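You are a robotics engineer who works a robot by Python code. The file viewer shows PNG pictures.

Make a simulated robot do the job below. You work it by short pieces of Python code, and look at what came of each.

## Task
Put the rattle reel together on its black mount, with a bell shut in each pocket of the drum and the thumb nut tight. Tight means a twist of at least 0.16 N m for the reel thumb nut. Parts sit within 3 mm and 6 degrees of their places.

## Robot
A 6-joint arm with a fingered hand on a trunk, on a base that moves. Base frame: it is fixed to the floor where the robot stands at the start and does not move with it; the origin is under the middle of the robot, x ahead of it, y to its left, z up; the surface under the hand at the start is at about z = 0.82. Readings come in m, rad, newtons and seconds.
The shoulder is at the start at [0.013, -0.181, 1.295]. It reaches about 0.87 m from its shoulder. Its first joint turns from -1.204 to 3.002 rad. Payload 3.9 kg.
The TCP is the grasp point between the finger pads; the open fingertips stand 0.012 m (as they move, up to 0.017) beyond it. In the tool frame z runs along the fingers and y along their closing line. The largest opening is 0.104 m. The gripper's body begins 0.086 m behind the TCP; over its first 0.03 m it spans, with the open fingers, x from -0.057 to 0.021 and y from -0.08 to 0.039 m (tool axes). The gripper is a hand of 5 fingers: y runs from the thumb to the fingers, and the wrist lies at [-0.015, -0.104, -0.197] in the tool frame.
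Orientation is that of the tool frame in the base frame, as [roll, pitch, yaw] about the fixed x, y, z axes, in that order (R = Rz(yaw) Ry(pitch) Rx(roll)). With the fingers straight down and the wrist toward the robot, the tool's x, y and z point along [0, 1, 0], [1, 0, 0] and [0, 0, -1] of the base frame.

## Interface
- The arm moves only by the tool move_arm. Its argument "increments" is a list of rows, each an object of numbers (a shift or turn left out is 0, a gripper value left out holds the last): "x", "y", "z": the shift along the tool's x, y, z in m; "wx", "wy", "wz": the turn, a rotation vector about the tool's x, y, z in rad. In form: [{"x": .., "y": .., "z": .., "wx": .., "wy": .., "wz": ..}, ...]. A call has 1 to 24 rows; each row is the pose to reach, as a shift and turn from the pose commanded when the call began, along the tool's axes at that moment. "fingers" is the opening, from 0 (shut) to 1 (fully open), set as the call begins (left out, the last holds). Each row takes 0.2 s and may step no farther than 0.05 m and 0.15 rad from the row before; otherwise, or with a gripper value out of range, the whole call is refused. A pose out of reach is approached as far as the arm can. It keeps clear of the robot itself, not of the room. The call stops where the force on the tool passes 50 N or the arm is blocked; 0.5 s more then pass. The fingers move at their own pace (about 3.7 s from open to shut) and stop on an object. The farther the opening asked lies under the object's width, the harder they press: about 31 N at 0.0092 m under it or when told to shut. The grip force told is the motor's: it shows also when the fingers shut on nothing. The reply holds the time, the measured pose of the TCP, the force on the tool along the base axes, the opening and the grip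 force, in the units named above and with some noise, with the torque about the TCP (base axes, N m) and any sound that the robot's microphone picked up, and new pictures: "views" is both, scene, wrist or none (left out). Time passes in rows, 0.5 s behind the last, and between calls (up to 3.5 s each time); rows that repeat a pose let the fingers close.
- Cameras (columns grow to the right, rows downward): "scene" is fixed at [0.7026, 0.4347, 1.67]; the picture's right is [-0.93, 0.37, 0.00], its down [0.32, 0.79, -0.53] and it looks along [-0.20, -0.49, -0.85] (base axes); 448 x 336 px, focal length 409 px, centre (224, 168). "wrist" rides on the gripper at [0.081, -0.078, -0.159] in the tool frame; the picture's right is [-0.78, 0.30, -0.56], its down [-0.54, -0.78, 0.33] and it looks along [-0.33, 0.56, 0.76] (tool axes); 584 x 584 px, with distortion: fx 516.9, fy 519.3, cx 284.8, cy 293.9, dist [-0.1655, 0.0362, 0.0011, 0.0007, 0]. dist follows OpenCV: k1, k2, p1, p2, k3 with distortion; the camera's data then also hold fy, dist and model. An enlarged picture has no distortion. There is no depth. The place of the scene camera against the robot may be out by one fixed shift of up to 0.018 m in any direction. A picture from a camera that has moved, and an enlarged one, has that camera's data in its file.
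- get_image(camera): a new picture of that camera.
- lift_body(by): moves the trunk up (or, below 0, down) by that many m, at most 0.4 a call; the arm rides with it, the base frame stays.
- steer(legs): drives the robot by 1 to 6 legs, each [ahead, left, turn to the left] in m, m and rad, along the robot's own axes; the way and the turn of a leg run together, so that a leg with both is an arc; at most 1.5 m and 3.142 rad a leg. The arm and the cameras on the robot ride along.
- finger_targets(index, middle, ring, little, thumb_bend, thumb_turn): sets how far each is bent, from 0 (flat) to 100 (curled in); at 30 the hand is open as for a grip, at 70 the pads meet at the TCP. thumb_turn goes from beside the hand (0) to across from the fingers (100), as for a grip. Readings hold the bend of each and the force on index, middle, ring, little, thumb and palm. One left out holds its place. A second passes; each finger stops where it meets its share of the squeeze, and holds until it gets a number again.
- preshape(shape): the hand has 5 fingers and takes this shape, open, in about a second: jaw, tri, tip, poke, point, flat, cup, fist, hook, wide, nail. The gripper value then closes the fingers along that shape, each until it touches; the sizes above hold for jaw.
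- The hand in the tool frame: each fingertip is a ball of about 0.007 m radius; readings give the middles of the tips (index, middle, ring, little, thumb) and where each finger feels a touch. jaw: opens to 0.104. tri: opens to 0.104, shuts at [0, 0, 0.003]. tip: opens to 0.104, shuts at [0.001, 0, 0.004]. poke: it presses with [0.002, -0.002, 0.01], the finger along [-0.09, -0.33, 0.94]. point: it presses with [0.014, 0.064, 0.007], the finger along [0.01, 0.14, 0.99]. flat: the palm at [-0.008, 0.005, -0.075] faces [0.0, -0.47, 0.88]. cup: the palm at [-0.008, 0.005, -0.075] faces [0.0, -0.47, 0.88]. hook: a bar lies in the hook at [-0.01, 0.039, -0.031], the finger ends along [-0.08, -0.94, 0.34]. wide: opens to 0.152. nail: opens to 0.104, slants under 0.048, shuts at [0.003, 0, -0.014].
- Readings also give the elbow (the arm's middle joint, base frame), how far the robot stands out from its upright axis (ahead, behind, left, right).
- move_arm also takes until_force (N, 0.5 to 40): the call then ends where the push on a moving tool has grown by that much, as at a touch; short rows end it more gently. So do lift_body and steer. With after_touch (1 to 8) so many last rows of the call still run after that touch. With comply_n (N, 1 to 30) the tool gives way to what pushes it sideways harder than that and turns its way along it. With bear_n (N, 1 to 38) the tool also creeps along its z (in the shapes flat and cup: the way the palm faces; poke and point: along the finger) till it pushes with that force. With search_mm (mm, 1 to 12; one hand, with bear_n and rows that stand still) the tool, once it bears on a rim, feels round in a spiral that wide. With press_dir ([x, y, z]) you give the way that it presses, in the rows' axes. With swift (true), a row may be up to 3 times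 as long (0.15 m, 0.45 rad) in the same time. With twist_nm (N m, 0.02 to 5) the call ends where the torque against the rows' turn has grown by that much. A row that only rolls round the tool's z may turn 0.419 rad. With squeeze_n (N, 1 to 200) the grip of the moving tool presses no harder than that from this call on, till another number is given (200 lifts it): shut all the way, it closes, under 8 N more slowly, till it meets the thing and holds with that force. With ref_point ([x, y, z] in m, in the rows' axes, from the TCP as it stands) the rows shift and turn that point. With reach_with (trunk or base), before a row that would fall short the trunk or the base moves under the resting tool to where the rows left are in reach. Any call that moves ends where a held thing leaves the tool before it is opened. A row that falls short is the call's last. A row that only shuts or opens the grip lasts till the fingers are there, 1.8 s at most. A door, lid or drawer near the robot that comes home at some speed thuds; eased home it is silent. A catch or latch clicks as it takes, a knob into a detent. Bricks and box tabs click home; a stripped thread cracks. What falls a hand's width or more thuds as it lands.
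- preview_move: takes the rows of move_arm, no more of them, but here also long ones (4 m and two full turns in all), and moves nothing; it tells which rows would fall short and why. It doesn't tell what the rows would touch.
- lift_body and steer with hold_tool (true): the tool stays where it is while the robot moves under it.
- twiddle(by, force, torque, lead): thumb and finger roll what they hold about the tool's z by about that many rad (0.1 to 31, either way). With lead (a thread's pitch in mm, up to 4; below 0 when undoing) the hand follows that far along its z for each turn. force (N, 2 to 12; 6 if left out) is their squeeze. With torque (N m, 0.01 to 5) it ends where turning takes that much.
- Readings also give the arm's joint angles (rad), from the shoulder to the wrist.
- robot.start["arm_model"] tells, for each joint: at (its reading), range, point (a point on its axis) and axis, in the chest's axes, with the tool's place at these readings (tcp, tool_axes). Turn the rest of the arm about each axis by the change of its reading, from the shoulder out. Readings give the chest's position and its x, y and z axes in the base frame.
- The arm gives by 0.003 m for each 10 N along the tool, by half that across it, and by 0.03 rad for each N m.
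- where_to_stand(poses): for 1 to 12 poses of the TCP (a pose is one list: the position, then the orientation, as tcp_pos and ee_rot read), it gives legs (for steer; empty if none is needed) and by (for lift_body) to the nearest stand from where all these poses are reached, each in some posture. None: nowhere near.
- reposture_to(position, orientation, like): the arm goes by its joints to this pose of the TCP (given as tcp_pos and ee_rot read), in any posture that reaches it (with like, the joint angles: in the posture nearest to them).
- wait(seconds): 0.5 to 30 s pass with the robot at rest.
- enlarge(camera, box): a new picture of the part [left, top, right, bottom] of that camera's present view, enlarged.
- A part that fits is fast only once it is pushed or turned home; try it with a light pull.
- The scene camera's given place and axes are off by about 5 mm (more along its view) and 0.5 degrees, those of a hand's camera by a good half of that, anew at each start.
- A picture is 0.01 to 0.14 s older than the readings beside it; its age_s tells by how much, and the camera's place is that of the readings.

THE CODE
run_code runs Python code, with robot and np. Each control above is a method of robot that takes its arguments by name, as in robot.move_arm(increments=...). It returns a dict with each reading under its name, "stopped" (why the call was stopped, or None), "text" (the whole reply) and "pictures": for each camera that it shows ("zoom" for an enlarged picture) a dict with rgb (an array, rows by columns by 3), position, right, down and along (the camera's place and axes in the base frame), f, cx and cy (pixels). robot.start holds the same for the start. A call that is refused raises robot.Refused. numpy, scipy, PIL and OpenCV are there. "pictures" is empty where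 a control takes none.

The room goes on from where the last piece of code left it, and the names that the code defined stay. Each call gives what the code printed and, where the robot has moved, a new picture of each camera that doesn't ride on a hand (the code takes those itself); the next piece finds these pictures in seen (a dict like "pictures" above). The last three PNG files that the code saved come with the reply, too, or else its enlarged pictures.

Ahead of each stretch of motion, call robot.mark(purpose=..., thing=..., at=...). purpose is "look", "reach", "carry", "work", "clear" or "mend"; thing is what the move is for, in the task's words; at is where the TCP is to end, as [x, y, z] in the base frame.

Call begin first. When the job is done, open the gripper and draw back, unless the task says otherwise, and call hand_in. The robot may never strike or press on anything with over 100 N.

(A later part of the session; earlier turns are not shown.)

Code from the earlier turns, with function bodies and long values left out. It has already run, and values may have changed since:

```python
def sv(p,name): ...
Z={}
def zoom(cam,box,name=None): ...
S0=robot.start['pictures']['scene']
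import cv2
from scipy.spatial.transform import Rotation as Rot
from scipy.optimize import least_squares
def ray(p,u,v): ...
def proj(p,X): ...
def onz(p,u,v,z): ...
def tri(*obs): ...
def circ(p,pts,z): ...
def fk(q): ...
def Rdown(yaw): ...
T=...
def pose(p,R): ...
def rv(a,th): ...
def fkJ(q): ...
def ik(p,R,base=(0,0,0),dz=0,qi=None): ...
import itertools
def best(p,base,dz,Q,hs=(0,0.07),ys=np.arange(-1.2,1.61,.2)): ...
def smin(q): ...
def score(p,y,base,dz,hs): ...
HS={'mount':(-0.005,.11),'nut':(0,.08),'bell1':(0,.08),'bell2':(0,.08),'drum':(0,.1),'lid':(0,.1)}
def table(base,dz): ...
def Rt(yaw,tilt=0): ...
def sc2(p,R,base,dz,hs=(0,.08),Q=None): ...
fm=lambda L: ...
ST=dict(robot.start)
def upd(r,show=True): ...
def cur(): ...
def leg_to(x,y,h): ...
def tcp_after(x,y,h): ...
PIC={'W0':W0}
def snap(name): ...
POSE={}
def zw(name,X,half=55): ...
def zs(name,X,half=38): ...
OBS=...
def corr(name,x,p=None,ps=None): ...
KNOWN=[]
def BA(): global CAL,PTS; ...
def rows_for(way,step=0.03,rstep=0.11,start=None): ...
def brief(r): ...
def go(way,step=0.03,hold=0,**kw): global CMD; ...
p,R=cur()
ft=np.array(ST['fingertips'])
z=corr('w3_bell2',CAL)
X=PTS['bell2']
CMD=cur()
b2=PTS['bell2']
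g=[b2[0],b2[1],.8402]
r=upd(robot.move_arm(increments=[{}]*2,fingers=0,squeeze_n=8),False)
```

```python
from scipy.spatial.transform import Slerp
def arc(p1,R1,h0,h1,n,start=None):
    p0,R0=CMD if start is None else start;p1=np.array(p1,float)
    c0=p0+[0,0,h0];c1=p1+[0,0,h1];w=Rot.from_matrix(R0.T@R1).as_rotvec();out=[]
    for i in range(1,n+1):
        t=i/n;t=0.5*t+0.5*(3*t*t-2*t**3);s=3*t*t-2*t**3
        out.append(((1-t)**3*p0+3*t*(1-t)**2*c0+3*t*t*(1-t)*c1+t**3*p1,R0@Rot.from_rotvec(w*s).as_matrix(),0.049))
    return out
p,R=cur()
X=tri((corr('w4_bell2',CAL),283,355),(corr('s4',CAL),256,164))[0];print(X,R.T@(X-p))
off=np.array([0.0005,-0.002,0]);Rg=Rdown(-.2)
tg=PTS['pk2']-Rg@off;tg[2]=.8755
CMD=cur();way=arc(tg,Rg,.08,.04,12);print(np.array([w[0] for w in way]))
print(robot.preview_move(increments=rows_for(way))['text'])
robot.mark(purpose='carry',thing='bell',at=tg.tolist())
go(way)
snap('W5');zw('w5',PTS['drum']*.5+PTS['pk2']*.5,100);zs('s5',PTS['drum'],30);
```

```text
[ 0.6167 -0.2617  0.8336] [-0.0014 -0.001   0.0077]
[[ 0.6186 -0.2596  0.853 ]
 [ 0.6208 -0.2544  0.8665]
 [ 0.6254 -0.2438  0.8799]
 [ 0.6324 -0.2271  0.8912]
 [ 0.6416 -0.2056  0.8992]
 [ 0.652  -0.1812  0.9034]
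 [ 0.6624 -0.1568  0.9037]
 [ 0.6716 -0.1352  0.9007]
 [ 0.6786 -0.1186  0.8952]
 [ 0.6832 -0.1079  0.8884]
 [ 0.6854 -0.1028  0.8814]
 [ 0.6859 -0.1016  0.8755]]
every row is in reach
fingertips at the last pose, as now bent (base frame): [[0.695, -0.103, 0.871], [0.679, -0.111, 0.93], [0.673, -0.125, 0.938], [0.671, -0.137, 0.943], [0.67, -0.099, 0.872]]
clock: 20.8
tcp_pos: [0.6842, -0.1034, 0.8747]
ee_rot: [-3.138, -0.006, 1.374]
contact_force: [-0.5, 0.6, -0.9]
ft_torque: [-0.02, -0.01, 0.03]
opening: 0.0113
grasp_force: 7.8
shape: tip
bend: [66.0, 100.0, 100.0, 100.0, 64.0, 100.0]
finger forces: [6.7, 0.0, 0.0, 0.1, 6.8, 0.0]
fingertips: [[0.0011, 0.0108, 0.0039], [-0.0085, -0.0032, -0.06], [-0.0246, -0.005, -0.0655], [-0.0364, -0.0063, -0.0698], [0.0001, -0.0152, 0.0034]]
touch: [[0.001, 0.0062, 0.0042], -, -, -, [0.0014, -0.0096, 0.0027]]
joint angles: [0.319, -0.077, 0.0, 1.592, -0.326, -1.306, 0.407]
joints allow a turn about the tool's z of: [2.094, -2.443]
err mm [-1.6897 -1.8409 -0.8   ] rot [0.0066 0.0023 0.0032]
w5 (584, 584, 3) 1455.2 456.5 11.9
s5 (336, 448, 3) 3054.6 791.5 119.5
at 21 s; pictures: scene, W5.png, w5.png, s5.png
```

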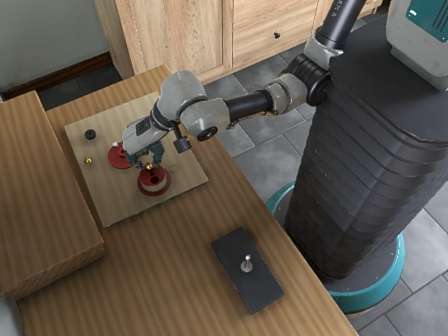

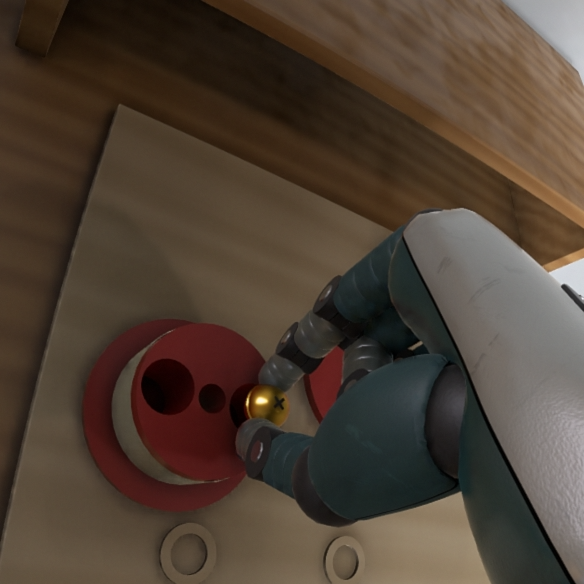

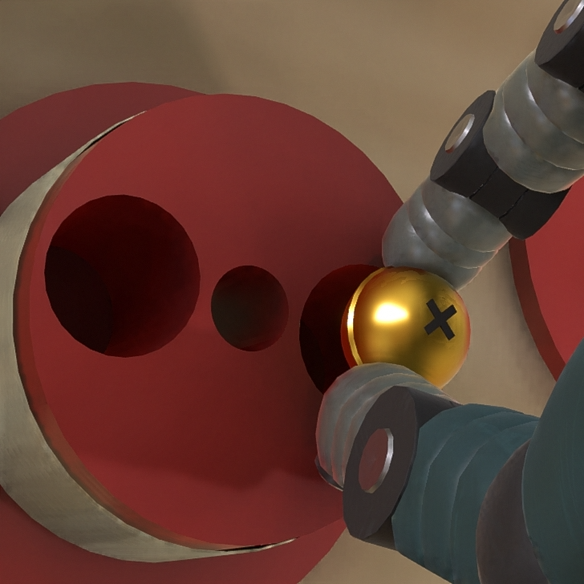

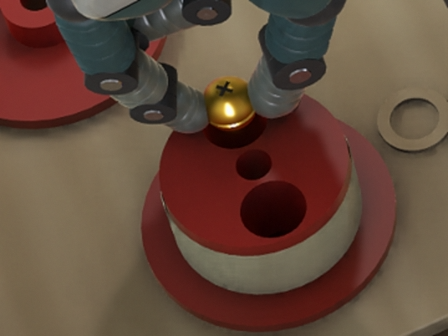

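```python
OBS['drum']+= [('w5',249.5,308),('s5',253.5,164)];OBS['pk1']+=[('w5',123,276),('s5',273,209)]
BA()
p,R=cur()
X=tri((corr('w5',CAL),406,331),(corr('s5',CAL),229.5,101));print(X,R.T@(X[0]-p))
print(onz(corr('w5',CAL),406,331,p[2]-.005),onz(corr('w5',CAL),249.5,308,.860),onz(corr('w5',CAL),123,276,.860),p+R@np.array([.0008,-.002,.005]))
print(onz(corr('s5',CAL),229.5,101,p[2]-.005),onz(corr('s5',CAL),253.5,164,.860),onz(corr('s5',CAL),273,209,.860))
```

```text
cal [-0.0006  0.0039 -0.0003 -0.0011  0.0022 -0.0086 -0.0011 -0.0116 -0.0012  0.0075 -0.0104  0.0011] cost 28.449736026166175 maxres 2.685022979146259
drum [ 0.6819 -0.0835  0.8637] [0.0007 0.0009 0.0016]
pk1 [ 0.681  -0.0661  0.8635] [0.0008 0.0008 0.0017]
pk2 [ 0.683  -0.1007  0.8631] [0.0008 0.0009 0.0017]
hub [ 0.7286 -0.1816  0.846 ] [0.0007 0.0009 0.0015]
bell1 [ 0.8154 -0.1955  0.8367] [0.0009 0.001  0.0017]
nut [ 0.7922 -0.2693  0.8419] [0.0009 0.0011 0.0016]
bell2 [ 0.6176 -0.261   0.835 ] [0.0005 0.0009 0.0015]
(array([ 0.6827, -0.1026,  0.873 ]), [0.0006, 0.0006]) [ 0.0005 -0.0016  0.0018]
[ 0.684  -0.105   0.8697] [ 0.6834 -0.0865  0.86  ] [ 0.6822 -0.0687  0.86  ] [ 0.6824 -0.1022  0.8697]
[ 0.6825 -0.1041  0.8697] [ 0.6819 -0.0857  0.86  ] [ 0.681 -0.068  0.86 ]
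at 21 s; pictures: none, as the robot has not moved
```

```python
for n,u,v in OBS['drum']+OBS['pk1']:
    if n[0]=='s':print(n,onz(Z[n],u,v,.86),Z[n]['position'],Z[n]['along'])
for n in ('w_drum','w1_drum','w2_lid','w3_lid','w4_bell2','w5'):
    pp,RR=POSE[n];z=Z[n];print(n,RR.T@(z['position']-pp),RR.T@z['right'],RR.T@z['along'])
print(ST['text'])
```

```text
s_drum [ 0.6737 -0.0833  0.86  ] [0.7026 0.4347 1.67  ] [-0.1984 -0.4926 -0.8474]
s5 [ 0.6738 -0.0834  0.86  ] [0.7026 0.4347 1.67  ] [-0.1984 -0.4926 -0.8474]
s_drum [ 0.6729 -0.0655  0.86  ] [0.7026 0.4347 1.67  ] [-0.1984 -0.4926 -0.8474]
s5 [ 0.6729 -0.0656  0.86  ] [0.7026 0.4347 1.67  ] [-0.1984 -0.4926 -0.8474]
w_drum [ 0.0802 -0.0779 -0.1594] [-0.7759  0.296  -0.5571] [-0.3352  0.555   0.7615]
w1_drum [ 0.0814 -0.0783 -0.1586] [-0.7758  0.2958 -0.5573] [-0.3344  0.5563  0.7606]
w2_lid [ 0.0819 -0.0769 -0.1588] [-0.775   0.2976 -0.5574] [-0.3338  0.556   0.7612]
w3_lid [ 0.0809 -0.0777 -0.1594] [-0.7762  0.2995 -0.5549] [-0.3323  0.5536  0.7635]
w4_bell2 [ 0.0799 -0.0781 -0.1569] [-0.7757  0.2969 -0.557 ] [-0.3331  0.5569  0.7608]
w5 [ 0.08   -0.077  -0.1592] [-0.7749  0.2966 -0.558 ] [-0.335   0.5559  0.7607]
clock: 20.8
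tcp_pos: [0.6842, -0.1034, 0.8747]
ee_rot: [-3.138, -0.006, 1.374]
contact_force: [-0.5, 0.6, -0.9]
ft_torque: [-0.02, -0.01, 0.03]
opening: 0.0113
grasp_force: 7.8
shape: tip
bend: [66.0, 100.0, 100.0, 100.0, 64.0, 100.0]
finger forces: [6.7, 0.0, 0.0, 0.1, 6.8, 0.0]
fingertips: [[0.0011, 0.0108, 0.0039], [-0.0085, -0.0032, -0.06], [-0.0246, -0.005, -0.0655], [-0.0364, -0.0063, -0.0698], [0.0001, -0.0152, 0.0034]]
touch: [[0.001, 0.0062, 0.0042], -, -, -, [0.0014, -0.0096, 0.0027]]
joint angles: [0.319, -0.077, 0.0, 1.592, -0.326, -1.306, 0.407]
elbow: [0.2794, -0.1033, 0.9914]
joints allow a turn about the tool's z of: [2.094, -2.443]
trunk travel left (down, up): [-0.398, 0.059]
robot x, y, heading: [0.1079, 0.0193, 0.217]
stands out: [0.579, 0.313, 0.285, 0.31]
chest position: [0.0841, 0.0109, 1.2945]
chest axes: [[0.9763, 0.2163, -0.0113], [-0.2163, 0.9763, 0.0019], [0.0115, 0.0006, 0.9999]]
at 21 s; pictures: none, as the robot has not moved
```

```python
for i in range(4):
    r=robot.get_image(camera='wrist');z=r['pictures']['wrist'];print(list(r.keys()),z['position'],z['along'],r['text'][:80])
for i in range(3):
    z=robot.enlarge(camera='wrist',box=[130,300,330,500])['pictures']['zoom'];print(z['position'],z['along'])
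print(PIC['W5']['position'],Z['w5']['position'],PIC['W4']['position'],Z['w4_bell2']['position'])
```

```text
['stopped', 'text', 'taken', 'pictures'] [ 0.6247 -0.0109  1.0347] [ 0.4779 -0.4322 -0.7647] taken
['stopped', 'text', 'taken', 'pictures'] [ 0.6247 -0.0109  1.0347] [ 0.4779 -0.4322 -0.7647] taken
['stopped', 'text', 'taken', 'pictures'] [ 0.6247 -0.0109  1.0347] [ 0.4779 -0.4322 -0.7647] taken
['stopped', 'text', 'taken', 'pictures'] [ 0.6247 -0.0109  1.0347] [ 0.4779 -0.4322 -0.7647] taken
[ 0.6247 -0.0109  1.0347] [ 0.4779 -0.4322 -0.7647]
[ 0.6247 -0.0109  1.0347] [ 0.4779 -0.4322 -0.7647]
[ 0.6247 -0.0109  1.0347] [ 0.4779 -0.4322 -0.7647]
[ 0.6247 -0.0109  1.0347] [ 0.6247 -0.0109  1.0347] [ 0.5775 -0.1563  0.9979] [ 0.5775 -0.1563  0.9979]
at 21 s; pictures: 069_zoom.png, 070_zoom.png, 071_zoom.png
```

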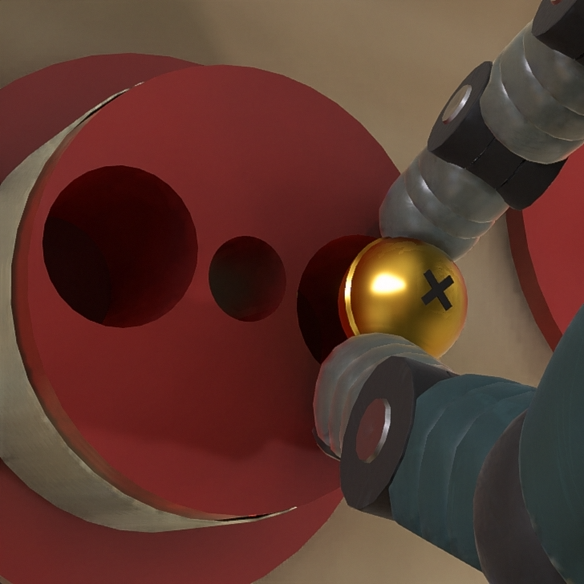

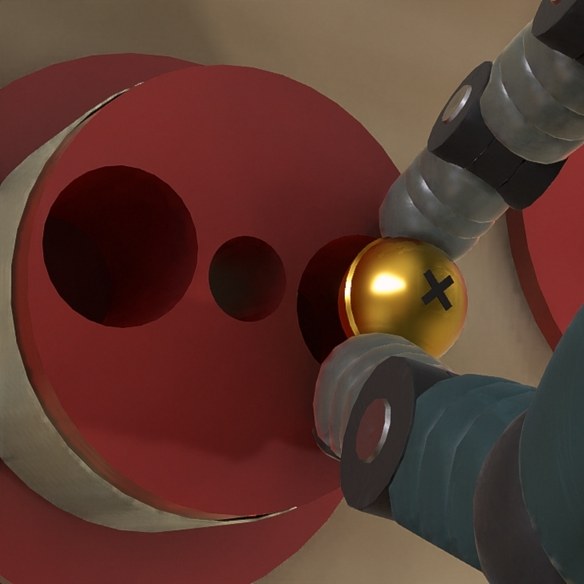

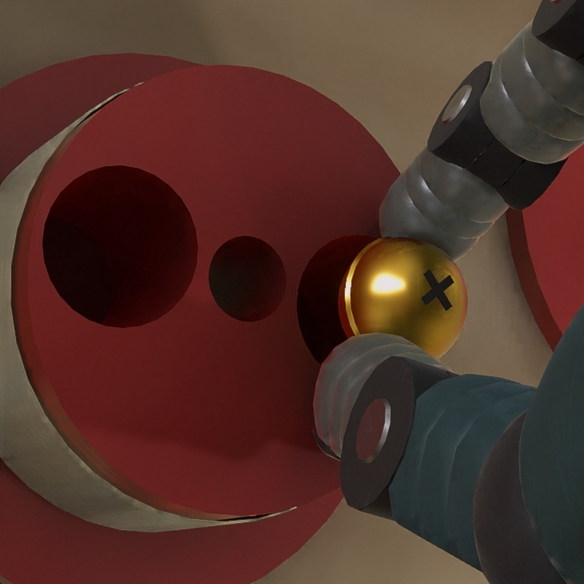

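```python
P_pk2=CMD
robot.mark(purpose='clear',thing='bell',at=cur()[0].tolist())
r=upd(robot.move_arm(increments=[{}],fingers=0.28),False);brief(r)
zs('s6',PTS['drum'],30)
b1=np.array([.8163,-.1960,.836]);R1=Rt(-.95,.2)
g1=b1-R1@np.array([.0005,-.0015,.0062]);h1=g1-R1[:,2]*.04
way=arc(h1,R1,.05,.03,12);print(np.array([w[0] for w in way]))
pv=robot.preview_move(increments=rows_for(way));print(pv['text'])
```

```text
clock: 22.1
tcp_pos: [0.6844, -0.1038, 0.8749]
ee_rot: [-3.138, -0.006, 1.374]
contact_force: [-0.1, -0.1, -0.4]
mean force: [-0.06, -0.42, -0.14]
ft_torque: [0.02, -0.01, 0.02]
opening: 0.0308
grasp_force: 0.1
shape: tip
bend: [58.0, 94.0, 96.0, 98.0, 58.0, 100.0]
finger forces: [0.0, 0.0, 0.0, 0.1, 0.0, 0.0]
fingertips: [[-0.0001, 0.0216, 0.0042], [-0.0084, -0.0033, -0.0499], [-0.0251, -0.0068, -0.0561], [-0.0371, -0.0072, -0.0639], [0.0007, -0.0233, 0.0026]]
joint angles: [0.321, -0.075, 0.0, 1.592, -0.325, -1.306, 0.407]
joints allow a turn about the tool's z of: [2.094, -2.443]
s6 (336, 448, 3) 3054.6 791.5 126.9
[[ 0.6868 -0.1023  0.8827]
 [ 0.6908 -0.1056  0.8908]
 [ 0.6991 -0.1124  0.8984]
 [ 0.712  -0.123   0.9043]
 [ 0.7287 -0.1367  0.9077]
 [ 0.7476 -0.1522  0.9083]
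 [ 0.7665 -0.1677  0.9064]
 [ 0.7832 -0.1814  0.9025]
 [ 0.7961 -0.192   0.8971]
 [ 0.8044 -0.1988  0.8912]
 [ 0.8084 -0.2021  0.8857]
 [ 0.8093 -0.2028  0.8812]]
every row is in reach
fingertips at the last pose, as now bent (base frame): [[0.822, -0.22, 0.876], [0.792, -0.21, 0.926], [0.775, -0.218, 0.93], [0.764, -0.225, 0.935], [0.795, -0.184, 0.877]]
at 22 s; pictures: scene, s6.png
```

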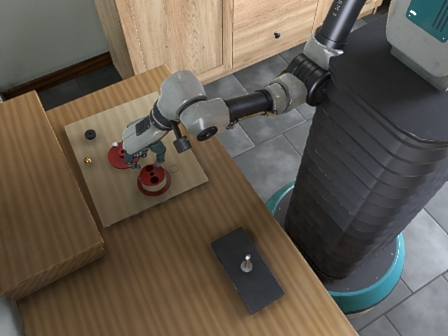

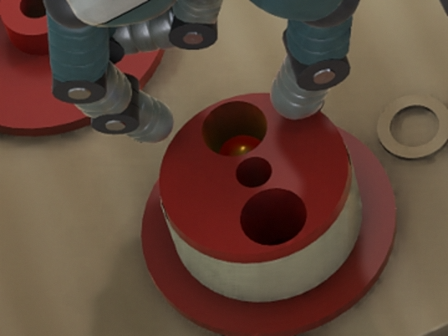

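```python
robot.mark(purpose='reach',thing='bell',at=h1.tolist())
go(way)
snap('W7');zw('w7',b1+[0,0,.015],90);zs('s7',b1+[0,0,.02],45);
def camtcp(z):
    A=np.array([z['right'],z['down'],z['along']]).T
    rt=np.array([-0.7756,0.2971,-0.5570]);al=np.array([-0.3340,0.5556,0.7614]);C=Rot.from_matrix(np.array([rt,np.cross(al,rt),al]).T).as_matrix()
    Rr=Rot.from_matrix(A@C.T).as_matrix();return z['position']-Rr@np.array([.0808,-.0777,-.1588]),Rr
print(camtcp(Z['w7'])[0],h1)
```

```text
clock: 25.5
tcp_pos: [0.8071, -0.2024, 0.8793]
ee_rot: [-3.13, -0.203, 0.625]
contact_force: [-0.3, -0.1, -0.1]
ft_torque: [-0.01, -0.02, -0.01]
opening: 0.0307
grasp_force: 0.1
shape: tip
bend: [58.0, 93.0, 95.0, 96.0, 58.0, 100.0]
finger forces: [0.0, 0.1, 0.0, 0.0, 0.0, 0.0]
fingertips: [[-0.0001, 0.0216, 0.0042], [-0.0077, -0.004, -0.0481], [-0.0251, -0.0068, -0.0561], [-0.0354, -0.0091, -0.0615], [0.0007, -0.0233, 0.0026]]
joint angles: [0.696, 0.106, 0.0, 0.927, -0.433, -1.182, 1.258]
joints allow a turn about the tool's z of: [0.524, -1.92]
err mm [-2.208   0.4442 -1.8797] rot [0.011  0.0042 0.0065]
w7 (584, 584, 3) 1619.0 471.1 -47.1
s7 (336, 448, 3) 2021.4 930.6 227.3
[ 0.8084 -0.2025  0.879 ] [ 0.8093 -0.2028  0.8812]
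at 25 s; pictures: scene, W7.png, w7.png, s7.png
```

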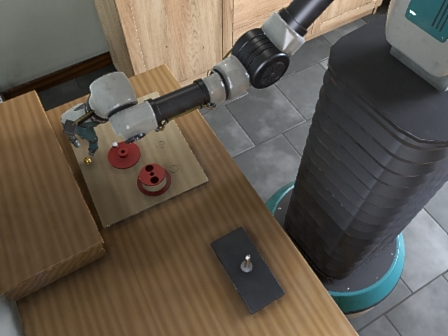

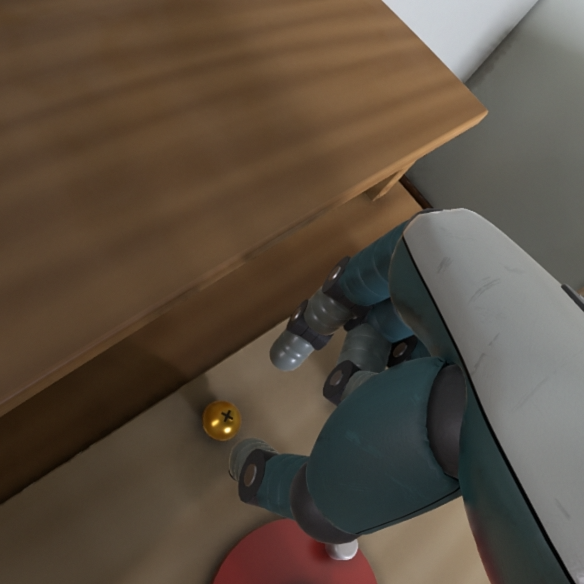

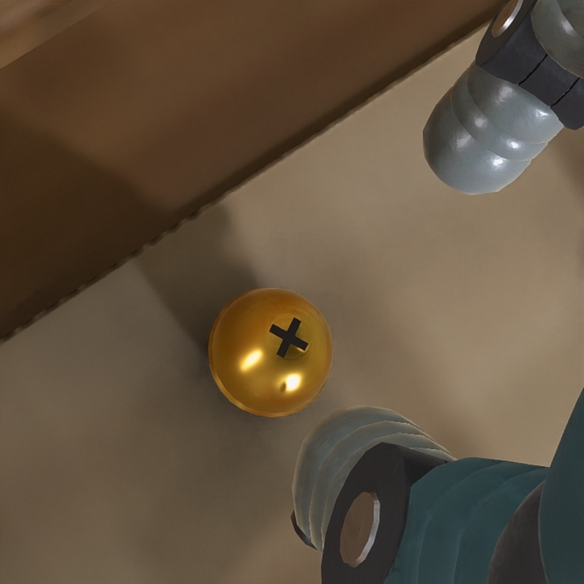

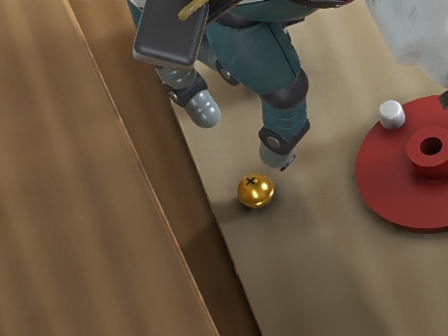

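```python
_rt=np.array([-0.7756,0.2971,-0.5570]);_al=np.array([-0.3340,0.5556,0.7614]);CM=Rot.from_matrix(np.array([_rt,np.cross(_al,_rt),_al]).T).as_matrix();CP=np.array([.0808,-.0777,-.1588])
SM=Rot.from_matrix(np.array([S0['right'],S0['down'],S0['along']]).T).as_matrix()
STOP={'w_drum':0,'w_lid':0,'w_bell':0,'w_nut':0}
import re
def stop(n):
    if n in STOP:return STOP[n]
    m=re.match(r'[ws](\d+)',n);return int(m.group(1)) if m else None
TOOLK=[('w3_bell2',436,126,[-0.0002,0.0228,0.0041]),('s3_tips',186,167,[-0.0002,0.0228,0.0041]),('w7',476,141,[-0.0001,0.0222,0.0042]),('s7',207,114,[-0.0001,0.0222,0.0042])]
TOBS={'heldbell':[('w4_bell2',283,355),('s4',256,164),('w5',406,331),('s5',229.5,101)]}
OBS['bell1']+=[('w7',270.5,352.5),('s7',256,191)]
ZP={'bell1':.836,'bell2':.836,'drum':.860,'pk1':.860,'pk2':.860,'hub':.844,'nut':.840}
rod=lambda w:cv2.Rodrigues(np.asarray(w,float))[0]
def BA2(show=None):
    global PTS,TP,TRUE,C2
    keys=list(OBS);tk=list(TOBS)
    names={o[0] for k in OBS for o in OBS[k]}|{o[0] for k in TOBS for o in TOBS[k]}|{o[0] for o in TOOLK}
    st={stop(n):n for n in names if n[0]=='w'};sl=sorted(st)
    prior={}
    for s in sl:
        a=POSE[st[s]];b=camtcp(Z[st[s]]);prior[s]=((a[0]+b[0])/2,Rot.from_matrix(np.array([a[1],b[1]])).mean().as_matrix())
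    X0=[PTS[k] for k in keys];n1=12+6*len(sl);n2=n1+3*len(keys)
    def unpack(x): return {s:(prior[s][0]+x[12+6*i:15+6*i],rod(x[15+6*i:18+6*i])@prior[s][1]) for i,s in enumerate(sl)}
    def f(x):
        tp=unpack(x);cm=rod(x[3:6])@CM;cp=CP+x[:3];sm=rod(x[9:12])@SM;sp=S0['position']+x[6:9]
        r=[x[:3]/.003,x[3:6]/.006,x[6:9]/.012,x[9:12]/.009,x[12:n1]/np.tile([.0007]*3+[.0015]*3,len(sl))]
        def res(n,u,v,X,s):
            z=Z[n];d=np.array([(u-z['cx'])/z['f'],(v-z['cy'])/z['f']])
            if n[0]=='w': p,R=tp[stop(n)];c=cm.T@(R.T@(X-p)-cp)
            else: c=sm.T@(X-sp)
            return (c[:2]-d*c[2])/s
        for i,k in enumerate(keys):
            X=x[n1+3*i:n1+3*i+3]
            for o in OBS[k]: r.append(res(*o,X,.0003))
            if k in ZP:r.append([(X[2]-ZP[k])/.0007])
        for i,k in enumerate(tk):
            for o in TOBS[k]: p,R=tp[stop(o[0])];r.append(res(*o,p+R@x[n2+3*i:n2+3*i+3],.0003))
        for n,u,v,X in TOOLK: p,R=tp[stop(n)];r.append(res(n,u,v,p+R@np.array(X),.0007))
        return np.concatenate(r)
    s=least_squares(f,np.r_[np.zeros(n1),np.ravel(X0),np.zeros(3*len(tk))],x_scale=1e-3);x=s.x
    C=np.sqrt(np.diag(np.linalg.pinv(s.jac.T@s.jac)))
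    C2=x[:12];TRUE=unpack(x);PTS.update({k:x[n1+3*i:n1+3*i+3] for i,k in enumerate(keys)});TP={k:x[n2+3*i:n2+3*i+3] for i,k in enumerate(tk)}
    print('cal',C2,'cost',s.cost,'dof',len(s.fun)-len(x),'maxres',np.abs(s.fun).max())
    for i,k in enumerate(keys):
        if show is None or k in show: print(k,PTS[k],C[n1+3*i:n1+3*i+3])
    print(TP);print('last stop',sl[-1],TRUE[sl[-1]][0],TRUE[sl[-1]][1][:,2])
def cam(n,tp=None,z=None):
    z=dict(Z[n] if z is None else z)
    if n[0]=='w':
        p,R=tp if tp is not None else TRUE[stop(n)];M=R@rod(C2[3:6])@CM;z['position']=p+R@(CP+C2[:3])
    else: M=rod(C2[9:12])@SM;z['position']=S0['position']+C2[6:9]
    z['right'],z['down'],z['along']=M.T;return z
BA2()
p,R=TRUE[7];print(R.T@(PTS['bell1']-p));p,R=TRUE[3];print(R.T@(PTS['bell2']-p));p,R=TRUE[4];print(p,R.T@(PTS['bell2']-p))
```

```text
cal [-0.0007  0.0055  0.0021  0.0004  0.0002 -0.0043  0.0082 -0.0035 -0.0119 -0.0055 -0.0051 -0.007 ] cost 11.585776758693076 dof 65 maxres 1.8231563285959727
drum [ 0.6829 -0.0848  0.8604] [0.0006 0.0007 0.0005]
pk1 [ 0.682  -0.0674  0.8602] [0.0007 0.0007 0.0005]
pk2 [ 0.6837 -0.1023  0.8604] [0.0006 0.0007 0.0005]
hub [ 0.7285 -0.1835  0.8442] [0.0006 0.0006 0.0004]
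bell1 [ 0.8148 -0.1976  0.8351] [0.0006 0.0007 0.0004]
nut [ 0.7911 -0.2711  0.8408] [0.0007 0.0007 0.0005]
bell2 [ 0.617  -0.2613  0.8356] [0.0006 0.0006 0.0006]
{'heldbell': array([ 0.0005, -0.0014,  0.004 ])}
last stop 7 [ 0.8085 -0.2024  0.8791] [ 0.1563  0.1277 -0.9794]
[-0.0011  0.0003  0.0447]
[-0.0011 -0.0006  0.0498]
[ 0.6175 -0.261   0.8403] [-0.0005 -0.0003  0.0047]
at 25 s; pictures: none, as the robot has not moved
```

```python
CMD=TRUE[7];p,R=CMD
g=p+R@np.array([-.0015,.0013,.0385])
robot.mark(purpose='reach',thing='bell',at=g.tolist())
go([(g,R)],step=0.008,until_force=4)
r=upd(robot.move_arm(increments=[{}],fingers=0,squeeze_n=8),False);brief(r)
snap('W8');zw('w8',b1,60);zs('s8',b1,30);
```

```text
clock: 27.6
tcp_pos: [0.8138, -0.2008, 0.8422]
ee_rot: [-3.13, -0.201, 0.625]
contact_force: [-0.3, 1.0, -0.3]
ft_torque: [0.01, -0.04, 0.02]
opening: 0.0307
grasp_force: 0.0
shape: tip
bend: [58.0, 93.0, 95.0, 96.0, 58.0, 100.0]
finger forces: [0.0, 0.0, 0.0, 0.1, 0.0, 0.0]
fingertips: [[-0.0001, 0.0216, 0.0042], [-0.0077, -0.004, -0.0481], [-0.0251, -0.0068, -0.0561], [-0.0354, -0.0091, -0.0615], [0.0007, -0.0233, 0.0026]]
joint angles: [0.73, 0.099, 0.0, 0.738, -0.476, -1.042, 1.337]
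joints allow a turn about the tool's z of: [0.349, -1.745]
err mm [-0.2612 -1.3842  1.1547] rot [-0.0016  0.0012  0.    ]
clock: 29.1
tcp_pos: [0.8135, -0.2011, 0.8421]
ee_rot: [-3.13, -0.201, 0.625]
contact_force: [-0.7, -0.4, 0.4]
mean force: [0.26, 0.14, -0.1]
ft_torque: [0.0, 0.02, -0.01]
opening: 0.0115
grasp_force: 8.7
shape: tip
bend: [67.0, 97.0, 99.0, 100.0, 64.0, 100.0]
finger forces: [7.3, 0.0, 0.1, 0.0, 7.2, 0.0]
fingertips: [[0.0011, 0.0102, 0.0039], [-0.008, -0.0027, -0.053], [-0.0249, -0.0069, -0.0613], [-0.0359, -0.0079, -0.0678], [0.0, -0.0162, 0.0031]]
touch: [[0.0006, 0.0055, 0.0048], -, -, -, [0.0007, -0.0099, 0.0038]]
joint angles: [0.728, 0.099, 0.0, 0.738, -0.476, -1.042, 1.337]
joints allow a turn about the tool's z of: [0.349, -1.745]
w8 (584, 584, 3) 2461.1 413.1 -204.8
s8 (336, 448, 3) 3054.6 1276.8 224.0
at 29 s; pictures: scene, W8.png, w8.png, s8.png
```

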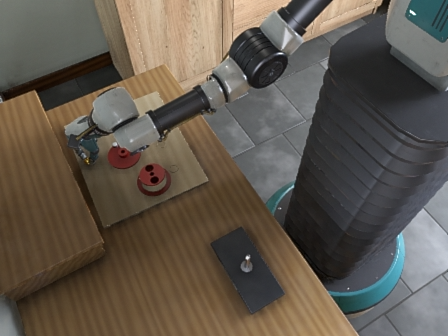

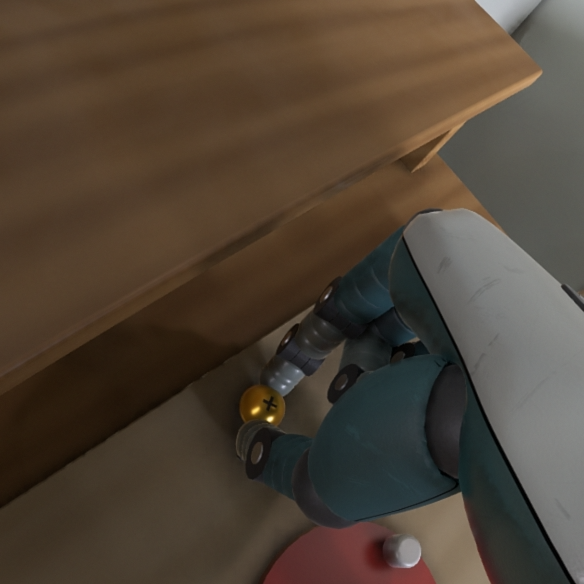

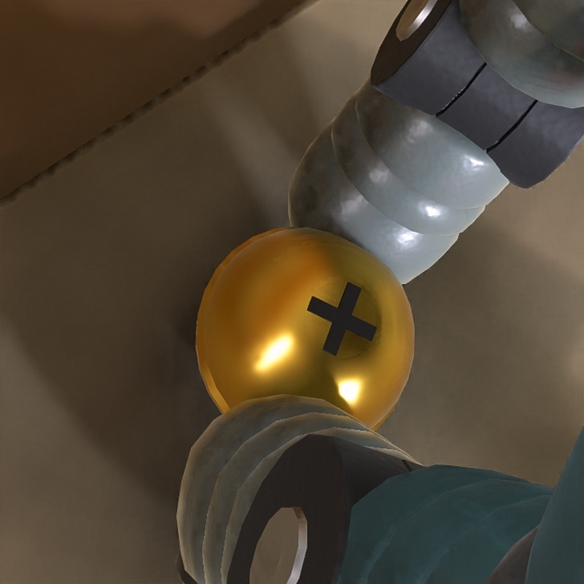

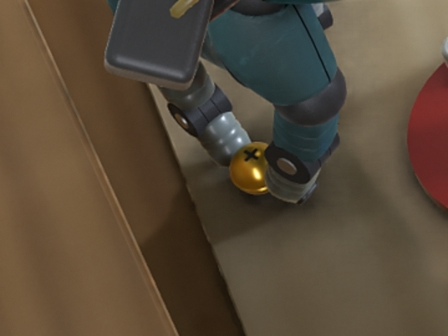

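```python
eD=(TRUE[5][0]-P_pk2[0])-(TRUE[7][0]-h1);print(eD)
off=np.array([0.0007,-0.0022,0]);Rg=Rdown(.2)
tg=PTS['pk1']-Rg@off;tg[2]=.8765;tgc=tg-eD
p,R=CMD;s0=(p-R[:,2]*.025,R)
way=[(p-R[:,2]*.01,R),s0]+arc(tgc,Rg,.04,.05,16,start=s0);print(np.array([w[0] for w in way]))
pv=robot.preview_move(increments=rows_for(way));print(pv['text'])
if 'every row' in pv['text']:
    robot.mark(purpose='carry',thing='bell',at=tg.tolist())
    go(way)
    snap('W9');zw('w9',PTS['drum']*.5+PTS['pk1']*.5,100);zs('s9',PTS['drum'],30);print(tg,camtcp(Z['w9'])[0])
```

```text
[-0.0005 -0.0022  0.0014]
[[ 0.8125 -0.2007  0.8508]
 [ 0.8102 -0.2026  0.8655]
 [ 0.8097 -0.2021  0.8699]
 [ 0.8076 -0.1999  0.8751]
 [ 0.8035 -0.1953  0.881 ]
 [ 0.7967 -0.1879  0.887 ]
 [ 0.7873 -0.1776  0.8927]
 [ 0.7756 -0.1647  0.8977]
 [ 0.762  -0.1499  0.9016]
 [ 0.7475 -0.134   0.9041]
 [ 0.733  -0.1181  0.9049]
 [ 0.7194 -0.1032  0.904 ]
 [ 0.7076 -0.0903  0.9015]
 [ 0.6982 -0.0801  0.8974]
 [ 0.6915 -0.0727  0.8921]
 [ 0.6873 -0.0681  0.8863]
 [ 0.6853 -0.0659  0.8804]
 [ 0.6848 -0.0654  0.8751]]
every row is in reach
fingertips at the last pose, as now bent (base frame): [[0.694, -0.063, 0.871], [0.683, -0.074, 0.928], [0.683, -0.091, 0.936], [0.684, -0.101, 0.942], [0.669, -0.069, 0.872]]
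clock: 33.9
tcp_pos: [0.6852, -0.0669, 0.8741]
ee_rot: [-3.14, 0.005, 1.764]
contact_force: [0.3, -0.3, 2.4]
ft_torque: [0.0, -0.03, -0.03]
opening: 0.011
grasp_force: 8.2
shape: tip
bend: [66.0, 100.0, 100.0, 100.0, 64.0, 100.0]
finger forces: [9.4, 0.1, 0.0, 0.0, 7.2, 0.0]
fingertips: [[0.0009, 0.0109, 0.004], [-0.0085, -0.0022, -0.0576], [-0.025, -0.0036, -0.0661], [-0.0373, -0.0048, -0.0713], [0.0003, -0.0145, 0.0019]]
touch: [[0.0022, 0.0076, 0.0054], -, -, -, [0.0012, -0.009, 0.0041]]
joint angles: [0.332, -0.075, 0.0, 1.618, -0.094, -1.293, 0.017]
joints allow a turn about the tool's z of: [0.349, -2.094]
err mm [ 0.3721 -1.5302 -1.0033] rot [-0.0052  0.0006 -0.0068]
w9 (584, 584, 3) 1452.5 327.1 -64.8
s9 (336, 448, 3) 3054.6 798.9 119.5
[ 0.6843 -0.0676  0.8765] [ 0.6849 -0.0659  0.8746]
at 34 s; pictures: scene, W9.png, w9.png, s9.png
```

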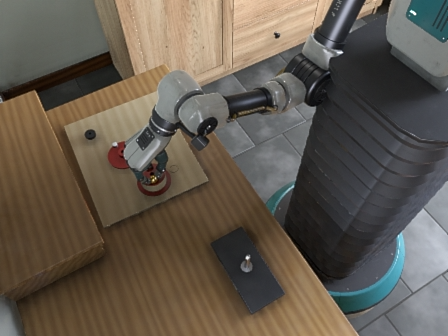

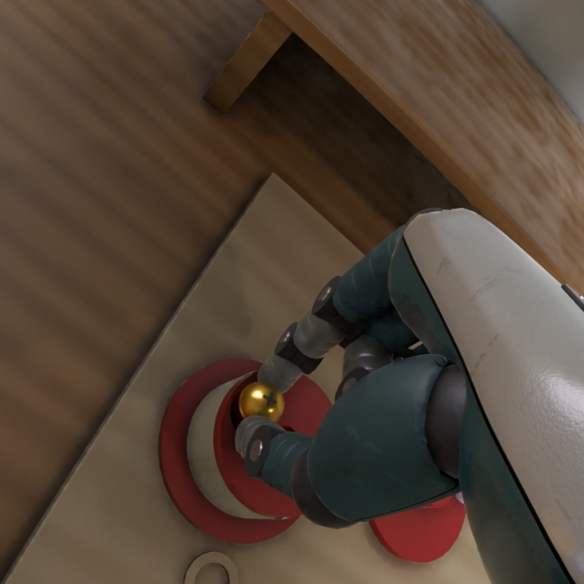

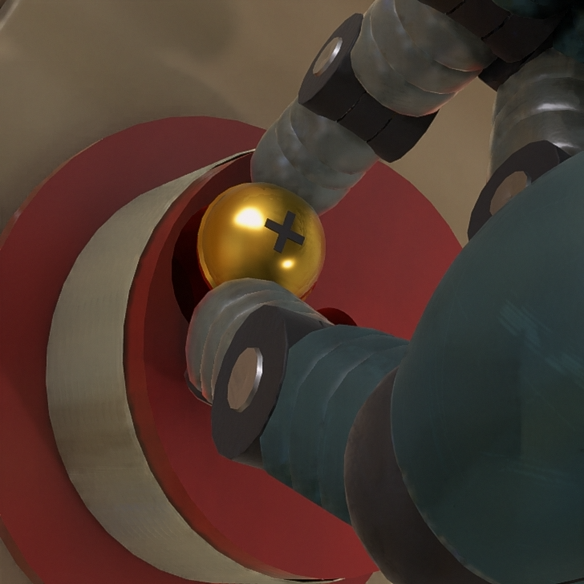

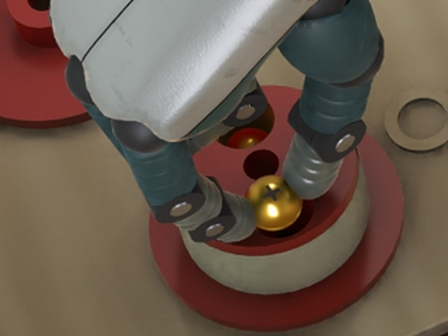

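```python
def avgpose(n):
    a=POSE[n];b=camtcp(Z[n]);return ((a[0]+b[0])/2,Rot.from_matrix(np.array([a[1],b[1]])).mean().as_matrix())
tp=avgpose('w9');X=tri((cam('w9',tp),262,246),(cam('s9'),275,202));print(X,PTS['pk1'],onz(cam('s9'),261,164,.86))
d=PTS['pk1']-X[0];d[2]=.0012;print(d)
assert np.abs(d).max()<.004
CMD=tp
robot.mark(purpose='carry',thing='bell',at=(tp[0]+d).tolist())
go([(tp[0]+d,tp[1])])
robot.mark(purpose='clear',thing='bell',at=(tp[0]+d).tolist())
r=upd(robot.move_arm(increments=[{}],fingers=0.3),False);brief(r)
zs('s10',PTS['drum'],30);zw('w10',PTS['drum'],100);
```

```text
(array([ 0.6832, -0.064 ,  0.8702]), [0.0001, 0.0001]) [ 0.682  -0.0674  0.8602] [ 0.6828 -0.0851  0.86  ]
[-0.0011 -0.0033  0.0012]
clock: 34.5
tcp_pos: [0.6824, -0.0689, 0.8758]
ee_rot: [-3.14, 0.004, 1.774]
contact_force: [0.2, 0.7, 0.5]
ft_torque: [0.05, 0.03, 0.04]
opening: 0.011
grasp_force: 7.8
shape: tip
bend: [66.0, 100.0, 100.0, 100.0, 64.0, 100.0]
finger forces: [7.2, 0.0, 0.0, 0.0, 7.1, 0.0]
fingertips: [[0.0009, 0.0109, 0.004], [-0.0085, -0.0022, -0.0576], [-0.025, -0.0036, -0.0661], [-0.0373, -0.0048, -0.0713], [0.0003, -0.0145, 0.0019]]
touch: [[0.0013, 0.0075, 0.0039], -, -, -, [0.0007, -0.0087, 0.0042]]
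joint angles: [0.328, -0.068, 0.0, 1.63, -0.08, -1.304, 0.009]
joints allow a turn about the tool's z of: [0.349, -2.094]
err mm [-1.5003  0.8554  0.2524] rot [0.001  0.0003 0.0101]
clock: 35.9
tcp_pos: [0.6824, -0.0693, 0.876]
ee_rot: [-3.14, 0.004, 1.774]
contact_force: [0.6, -0.8, 0.0]
mean force: [0.09, 0.06, -0.03]
ft_torque: [-0.02, 0.02, 0.02]
opening: 0.031
grasp_force: 0.0
shape: tip
bend: [57.0, 93.0, 97.0, 97.0, 57.0, 100.0]
finger forces: [0.0, 0.0, 0.0, 0.0, 0.1, 0.1]
fingertips: [[0.0003, 0.0235, 0.0041], [-0.0085, -0.004, -0.0482], [-0.0246, -0.0054, -0.0588], [-0.036, -0.0083, -0.0626], [-0.0003, -0.0228, 0.0028]]
joint angles: [0.328, -0.066, 0.0, 1.632, -0.08, -1.304, 0.009]
joints allow a turn about the tool's z of: [0.349, -2.094]
s10 (336, 448, 3) 3054.6 798.9 119.5
w10 (584, 584, 3) 1450.6 297.5 -81.5
at 36 s; pictures: scene, s10.png, w10.png
```

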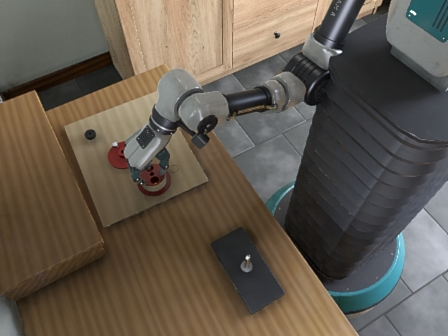

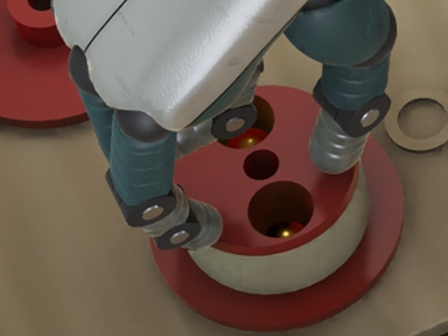

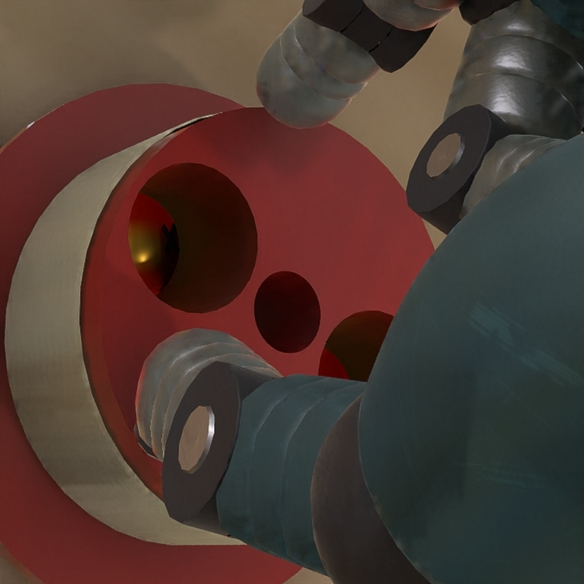

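```python
OBS['drum']+=[('w10',287,312),('s10',261,164)];OBS['pk1']+=[('w10',193,237.5)]
BA2(['drum'])
CMD=TRUE[10];Rg=Rdown(.5)
g=PTS['drum']-Rg@np.array([-.002,-.001,0]);g[2]=.883
robot.mark(purpose='reach',thing='drum',at=[g[0],g[1],.853])
go([(g,Rg)],fingers=0.8)
r=upd(robot.preshape(shape='tri'),False);brief(r)
zs('s11',PTS['drum'],40);zw('w11',PTS['drum'],130);
```

```text
cal [-0.0006  0.0053  0.0019  0.0002  0.0004 -0.0043  0.0085 -0.003  -0.0115 -0.0055 -0.0049 -0.0072] cost 11.779992078912265 dof 71 maxres 1.7694666621907122
drum [ 0.6829 -0.0847  0.8604] [0.0006 0.0006 0.0004]
{'heldbell': array([ 0.0005, -0.0014,  0.004 ])}
last stop 10 [ 0.6829 -0.0694  0.876 ] [-0.0017 -0.0037 -1.    ]
clock: 37.0
tcp_pos: [0.6826, -0.0834, 0.883]
ee_rot: [3.134, 0.004, 2.074]
contact_force: [0.7, -0.1, 0.2]
ft_torque: [-0.01, -0.02, 0.0]
opening: 0.0825
grasp_force: 0.0
shape: tip
bend: [37.0, 93.0, 95.0, 96.0, 39.0, 99.0]
finger forces: [0.1, 0.0, 0.0, 0.0, 0.0, 0.0]
fingertips: [[-0.0005, 0.0485, 0.0041], [-0.008, -0.0042, -0.0475], [-0.0246, -0.0073, -0.0564], [-0.0358, -0.0085, -0.0621], [-0.0006, -0.05, 0.0024]]
joint angles: [0.337, 0.066, 0.0, 1.674, 0.234, -1.368, -0.258]
joints allow a turn about the tool's z of: [0.873, -1.92]
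err mm [-0.2247 -0.9796  0.    ] rot [ 0.0001 -0.0086  0.0032]
clock: 37.9
tcp_pos: [0.6824, -0.0833, 0.8829]
ee_rot: [3.134, 0.001, 2.072]
contact_force: [-0.2, 0.1, -0.8]
ft_torque: [0.02, 0.01, 0.01]
opening: 0.1026
grasp_force: 0.1
shape: tri
bend: [30.0, 33.0, 95.0, 96.0, 33.0, 97.0]
finger forces: [0.0, 0.0, 0.0, 0.0, 0.1, 0.0]
fingertips: [[0.0089, 0.0578, 0.0033], [-0.0093, 0.0551, 0.0043], [-0.0246, -0.0073, -0.0564], [-0.0358, -0.0085, -0.0621], [0.0002, -0.0587, 0.0025]]
joint angles: [0.337, 0.066, 0.0, 1.674, 0.232, -1.368, -0.257]
s11 (336, 448, 3) 2290.9 655.2 134.4
w11 (584, 584, 3) 1103.4 381.2 44.1
at 38 s; pictures: scene, s11.png, w11.png
```

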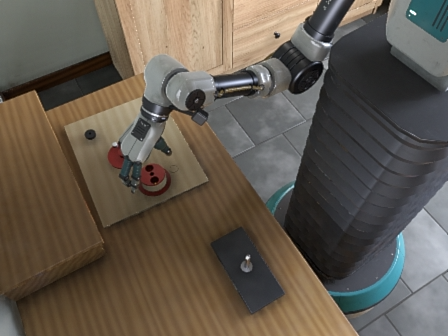

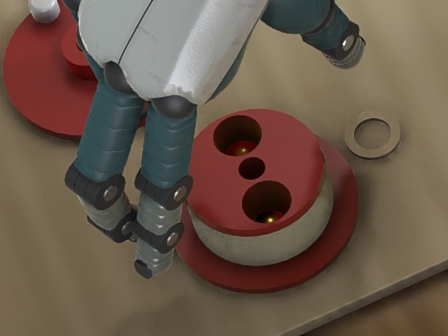

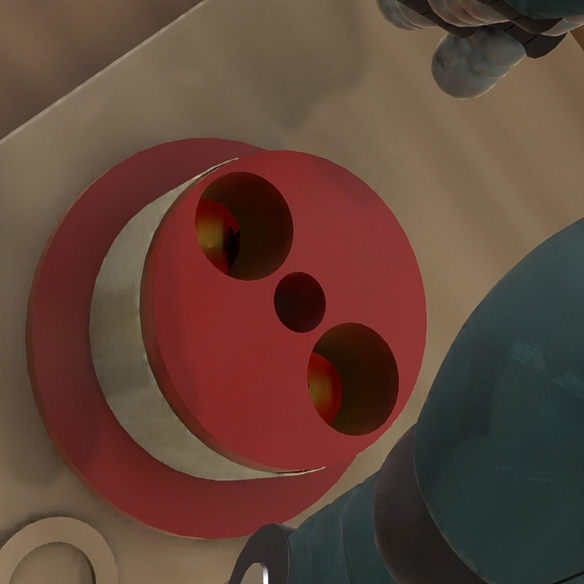

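```python
OBS['drum']+=[('w11',300,302)];OBS['pk1']+=[('w11',244.5,226)];OBS['pk2']+=[('w11',353,379)]
BA2(['drum'])
CMD=TRUE[11]
g=PTS['drum']-Rg@np.array([0,-.0015,0]);g[2]=.853
go([(g,Rg)],step=.008,fingers=0.75,until_force=4)
r=upd(robot.move_arm(increments=[{}],fingers=0,squeeze_n=18),False);brief(r)
zs('s12',PTS['drum'],40);zw('w12',PTS['drum'],130);snap('W12');
```

```text
cal [-0.0005  0.0053  0.002  -0.0002  0.0005 -0.0039  0.0088 -0.0031 -0.0113 -0.0053 -0.0051 -0.0077] cost 12.199224833870225 dof 77 maxres 1.763959938073651
drum [ 0.6831 -0.0846  0.8605] [0.0005 0.0005 0.0004]
{'heldbell': array([ 0.0006, -0.0014,  0.0041])}
last stop 11 [ 0.6826 -0.0833  0.883 ] [ 0.008   0.0023 -1.    ]
clock: 39.6
tcp_pos: [0.685, -0.082, 0.8526]
ee_rot: [-3.135, -0.002, 2.071]
contact_force: [-0.8, -1.5, 0.8]
ft_torque: [0.03, 0.0, 0.0]
opening: 0.0779
grasp_force: 0.1
shape: tri
bend: [40.0, 40.0, 95.0, 96.0, 40.0, 99.0]
finger forces: [0.0, 0.1, 0.1, 0.1, 0.0, 0.1]
fingertips: [[0.0092, 0.0462, 0.0037], [-0.0093, 0.0455, 0.005], [-0.025, -0.0072, -0.0553], [-0.0373, -0.0074, -0.0616], [-0.0002, -0.0472, 0.0026]]
joint angles: [0.33, 0.061, 0.0, 1.585, 0.232, -1.288, -0.276]
joints allow a turn about the tool's z of: [0.873, -1.571]
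err mm [ 0.6191  1.8664 -0.4   ] rot [-0.0014  0.0067  0.0002]
clock: 41.6
tcp_pos: [0.6852, -0.0823, 0.8527]
ee_rot: [-3.135, -0.002, 2.071]
contact_force: [0.2, -0.3, -0.4]
mean force: [-0.07, -0.19, 0.07]
ft_torque: [-0.02, 0.03, 0.03]
opening: 0.0487
grasp_force: 18.3
shape: tri
bend: [51.0, 51.0, 99.0, 100.0, 52.0, 100.0]
finger forces: [8.3, 8.8, 0.0, 0.0, 16.8, 0.1]
fingertips: [[0.0091, 0.0326, 0.0045], [-0.0085, 0.0324, 0.0039], [-0.0246, -0.0073, -0.0613], [-0.0364, -0.0074, -0.0666], [0.0001, -0.0339, 0.0032]]
touch: [[0.0081, 0.0289, 0.0037], [-0.0069, 0.0279, 0.0039], -, -, [0.0, -0.0294, 0.0036]]
joint angles: [0.33, 0.061, 0.0, 1.587, 0.234, -1.288, -0.276]
joints allow a turn about the tool's z of: [0.873, -1.571]
s12 (336, 448, 3) 2290.9 655.2 134.4
w12 (584, 584, 3) 1111.0 280.3 67.1
at 42 s; pictures: scene, s12.png, w12.png, W12.png
```

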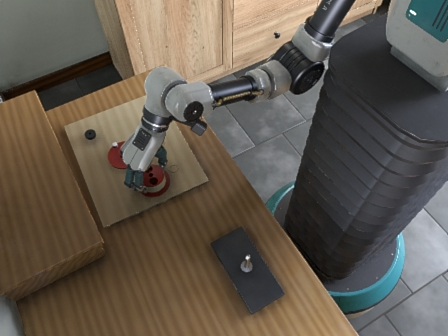

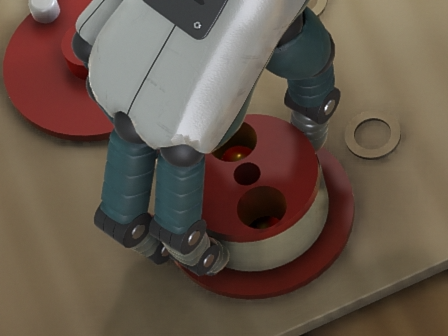

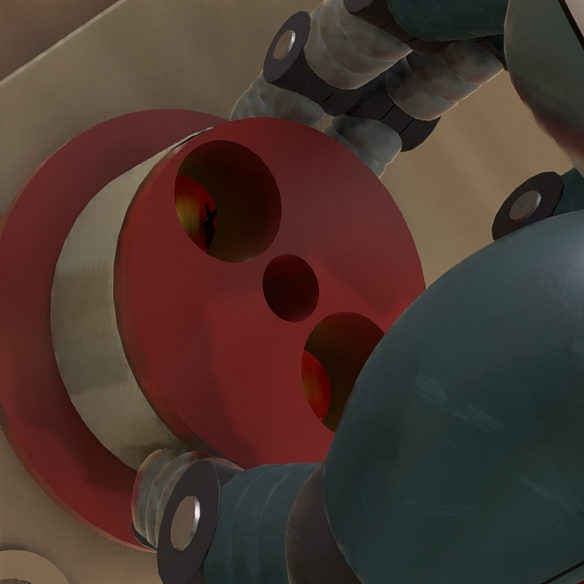

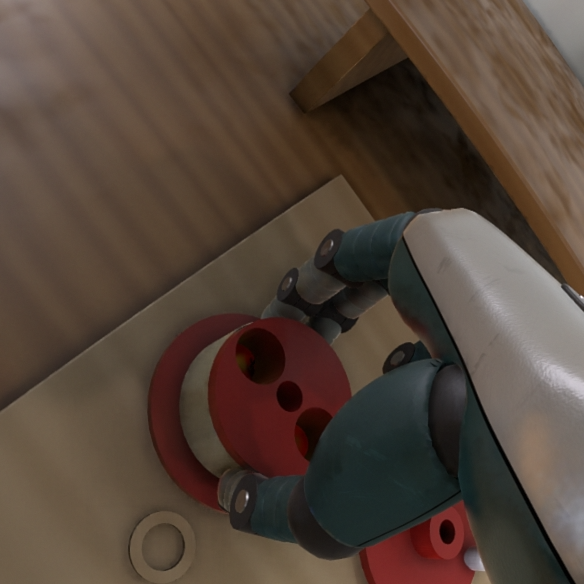

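```python
for z in (.83,.835,.84):
    c=onz(cam('s_mount2'),220,216,z);print(c,[proj(cam('s_mount2'),c+[0,0,h])[0].round(1).tolist() for h in (.046,.048,.058,.06,.062)])
T['mount']=[.564,.19,.86];T['lid']=[.7285,-.1835,.845];T['nut']=[.791,-.271,.842]
HS['lid']=(0,.06);HS['nut']=(0,.05);HS['mount']=(0,.07)
out=[]
for bx,by,h in itertools.product((0.02,0.04,0.06,0.08,0.1),(0,0.02,0.04,0.06,0.08,0.1,0.13),(0.45,0.5,0.55,0.6,0.65,0.7)):
    o=[max((score(T[k],y,(bx,by,h),0,HS[k]),y) for y in ys_) for k,ys_ in (('mount',(.8,1.0,1.2,1.4)),('lid',(-.1,.2,.6,1.0)),('nut',(-.6,-.3,0,.3)))]
    out.append((round(min(a[0] for a in o),3),bx,by,h,np.round(o,2).tolist()))
for o in sorted(out,reverse=True)[:10]:print(o)
```

```text
[0.566  0.1878 0.83  ] [[231.6, 120.7], [232.1, 116.4], [234.8, 94.3], [235.3, 89.9], [235.9, 85.4]]
[0.5669 0.1892 0.835 ] [[231.7, 120.1], [232.2, 115.7], [234.9, 93.5], [235.4, 89.1], [236.0, 84.5]]
[0.5678 0.1907 0.84  ] [[231.7, 119.5], [232.3, 115.1], [235.0, 92.8], [235.5, 88.2], [236.1, 83.7]]
(np.float64(0.373), 0.04, 0, 0.65, [[0.37, 1.4], [0.45, -0.1], [0.4, -0.3]])
(np.float64(0.36), 0.06, 0.04, 0.6, [[0.36, 1.2], [0.36, -0.1], [0.42, -0.6]])
(np.float64(0.356), 0.04, 0, 0.6, [[0.36, 1.4], [0.58, -0.1], [0.4, -0.3]])
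(np.float64(0.355), 0.04, 0.02, 0.65, [[0.41, 1.2], [0.37, -0.1], [0.36, -0.3]])
(np.float64(0.352), 0.04, 0.02, 0.6, [[0.35, 1.2], [0.52, -0.1], [0.35, -0.3]])
(np.float64(0.349), 0.06, 0.06, 0.55, [[0.35, 1.2], [0.45, -0.1], [0.36, -0.6]])
(np.float64(0.347), 0.06, 0, 0.65, [[0.35, 1.4], [0.36, -0.1], [0.46, -0.6]])
(np.float64(0.33), 0.04, 0.02, 0.55, [[0.34, 1.4], [0.63, -0.1], [0.33, -0.3]])
(np.float64(0.324), 0.06, 0.02, 0.6, [[0.32, 1.4], [0.44, -0.1], [0.45, -0.6]])
(np.float64(0.317), 0.06, 0.08, 0.55, [[0.34, 1.2], [0.38, -0.1], [0.32, -0.6]])
at 42 s; pictures: none, as the robot has not moved
```

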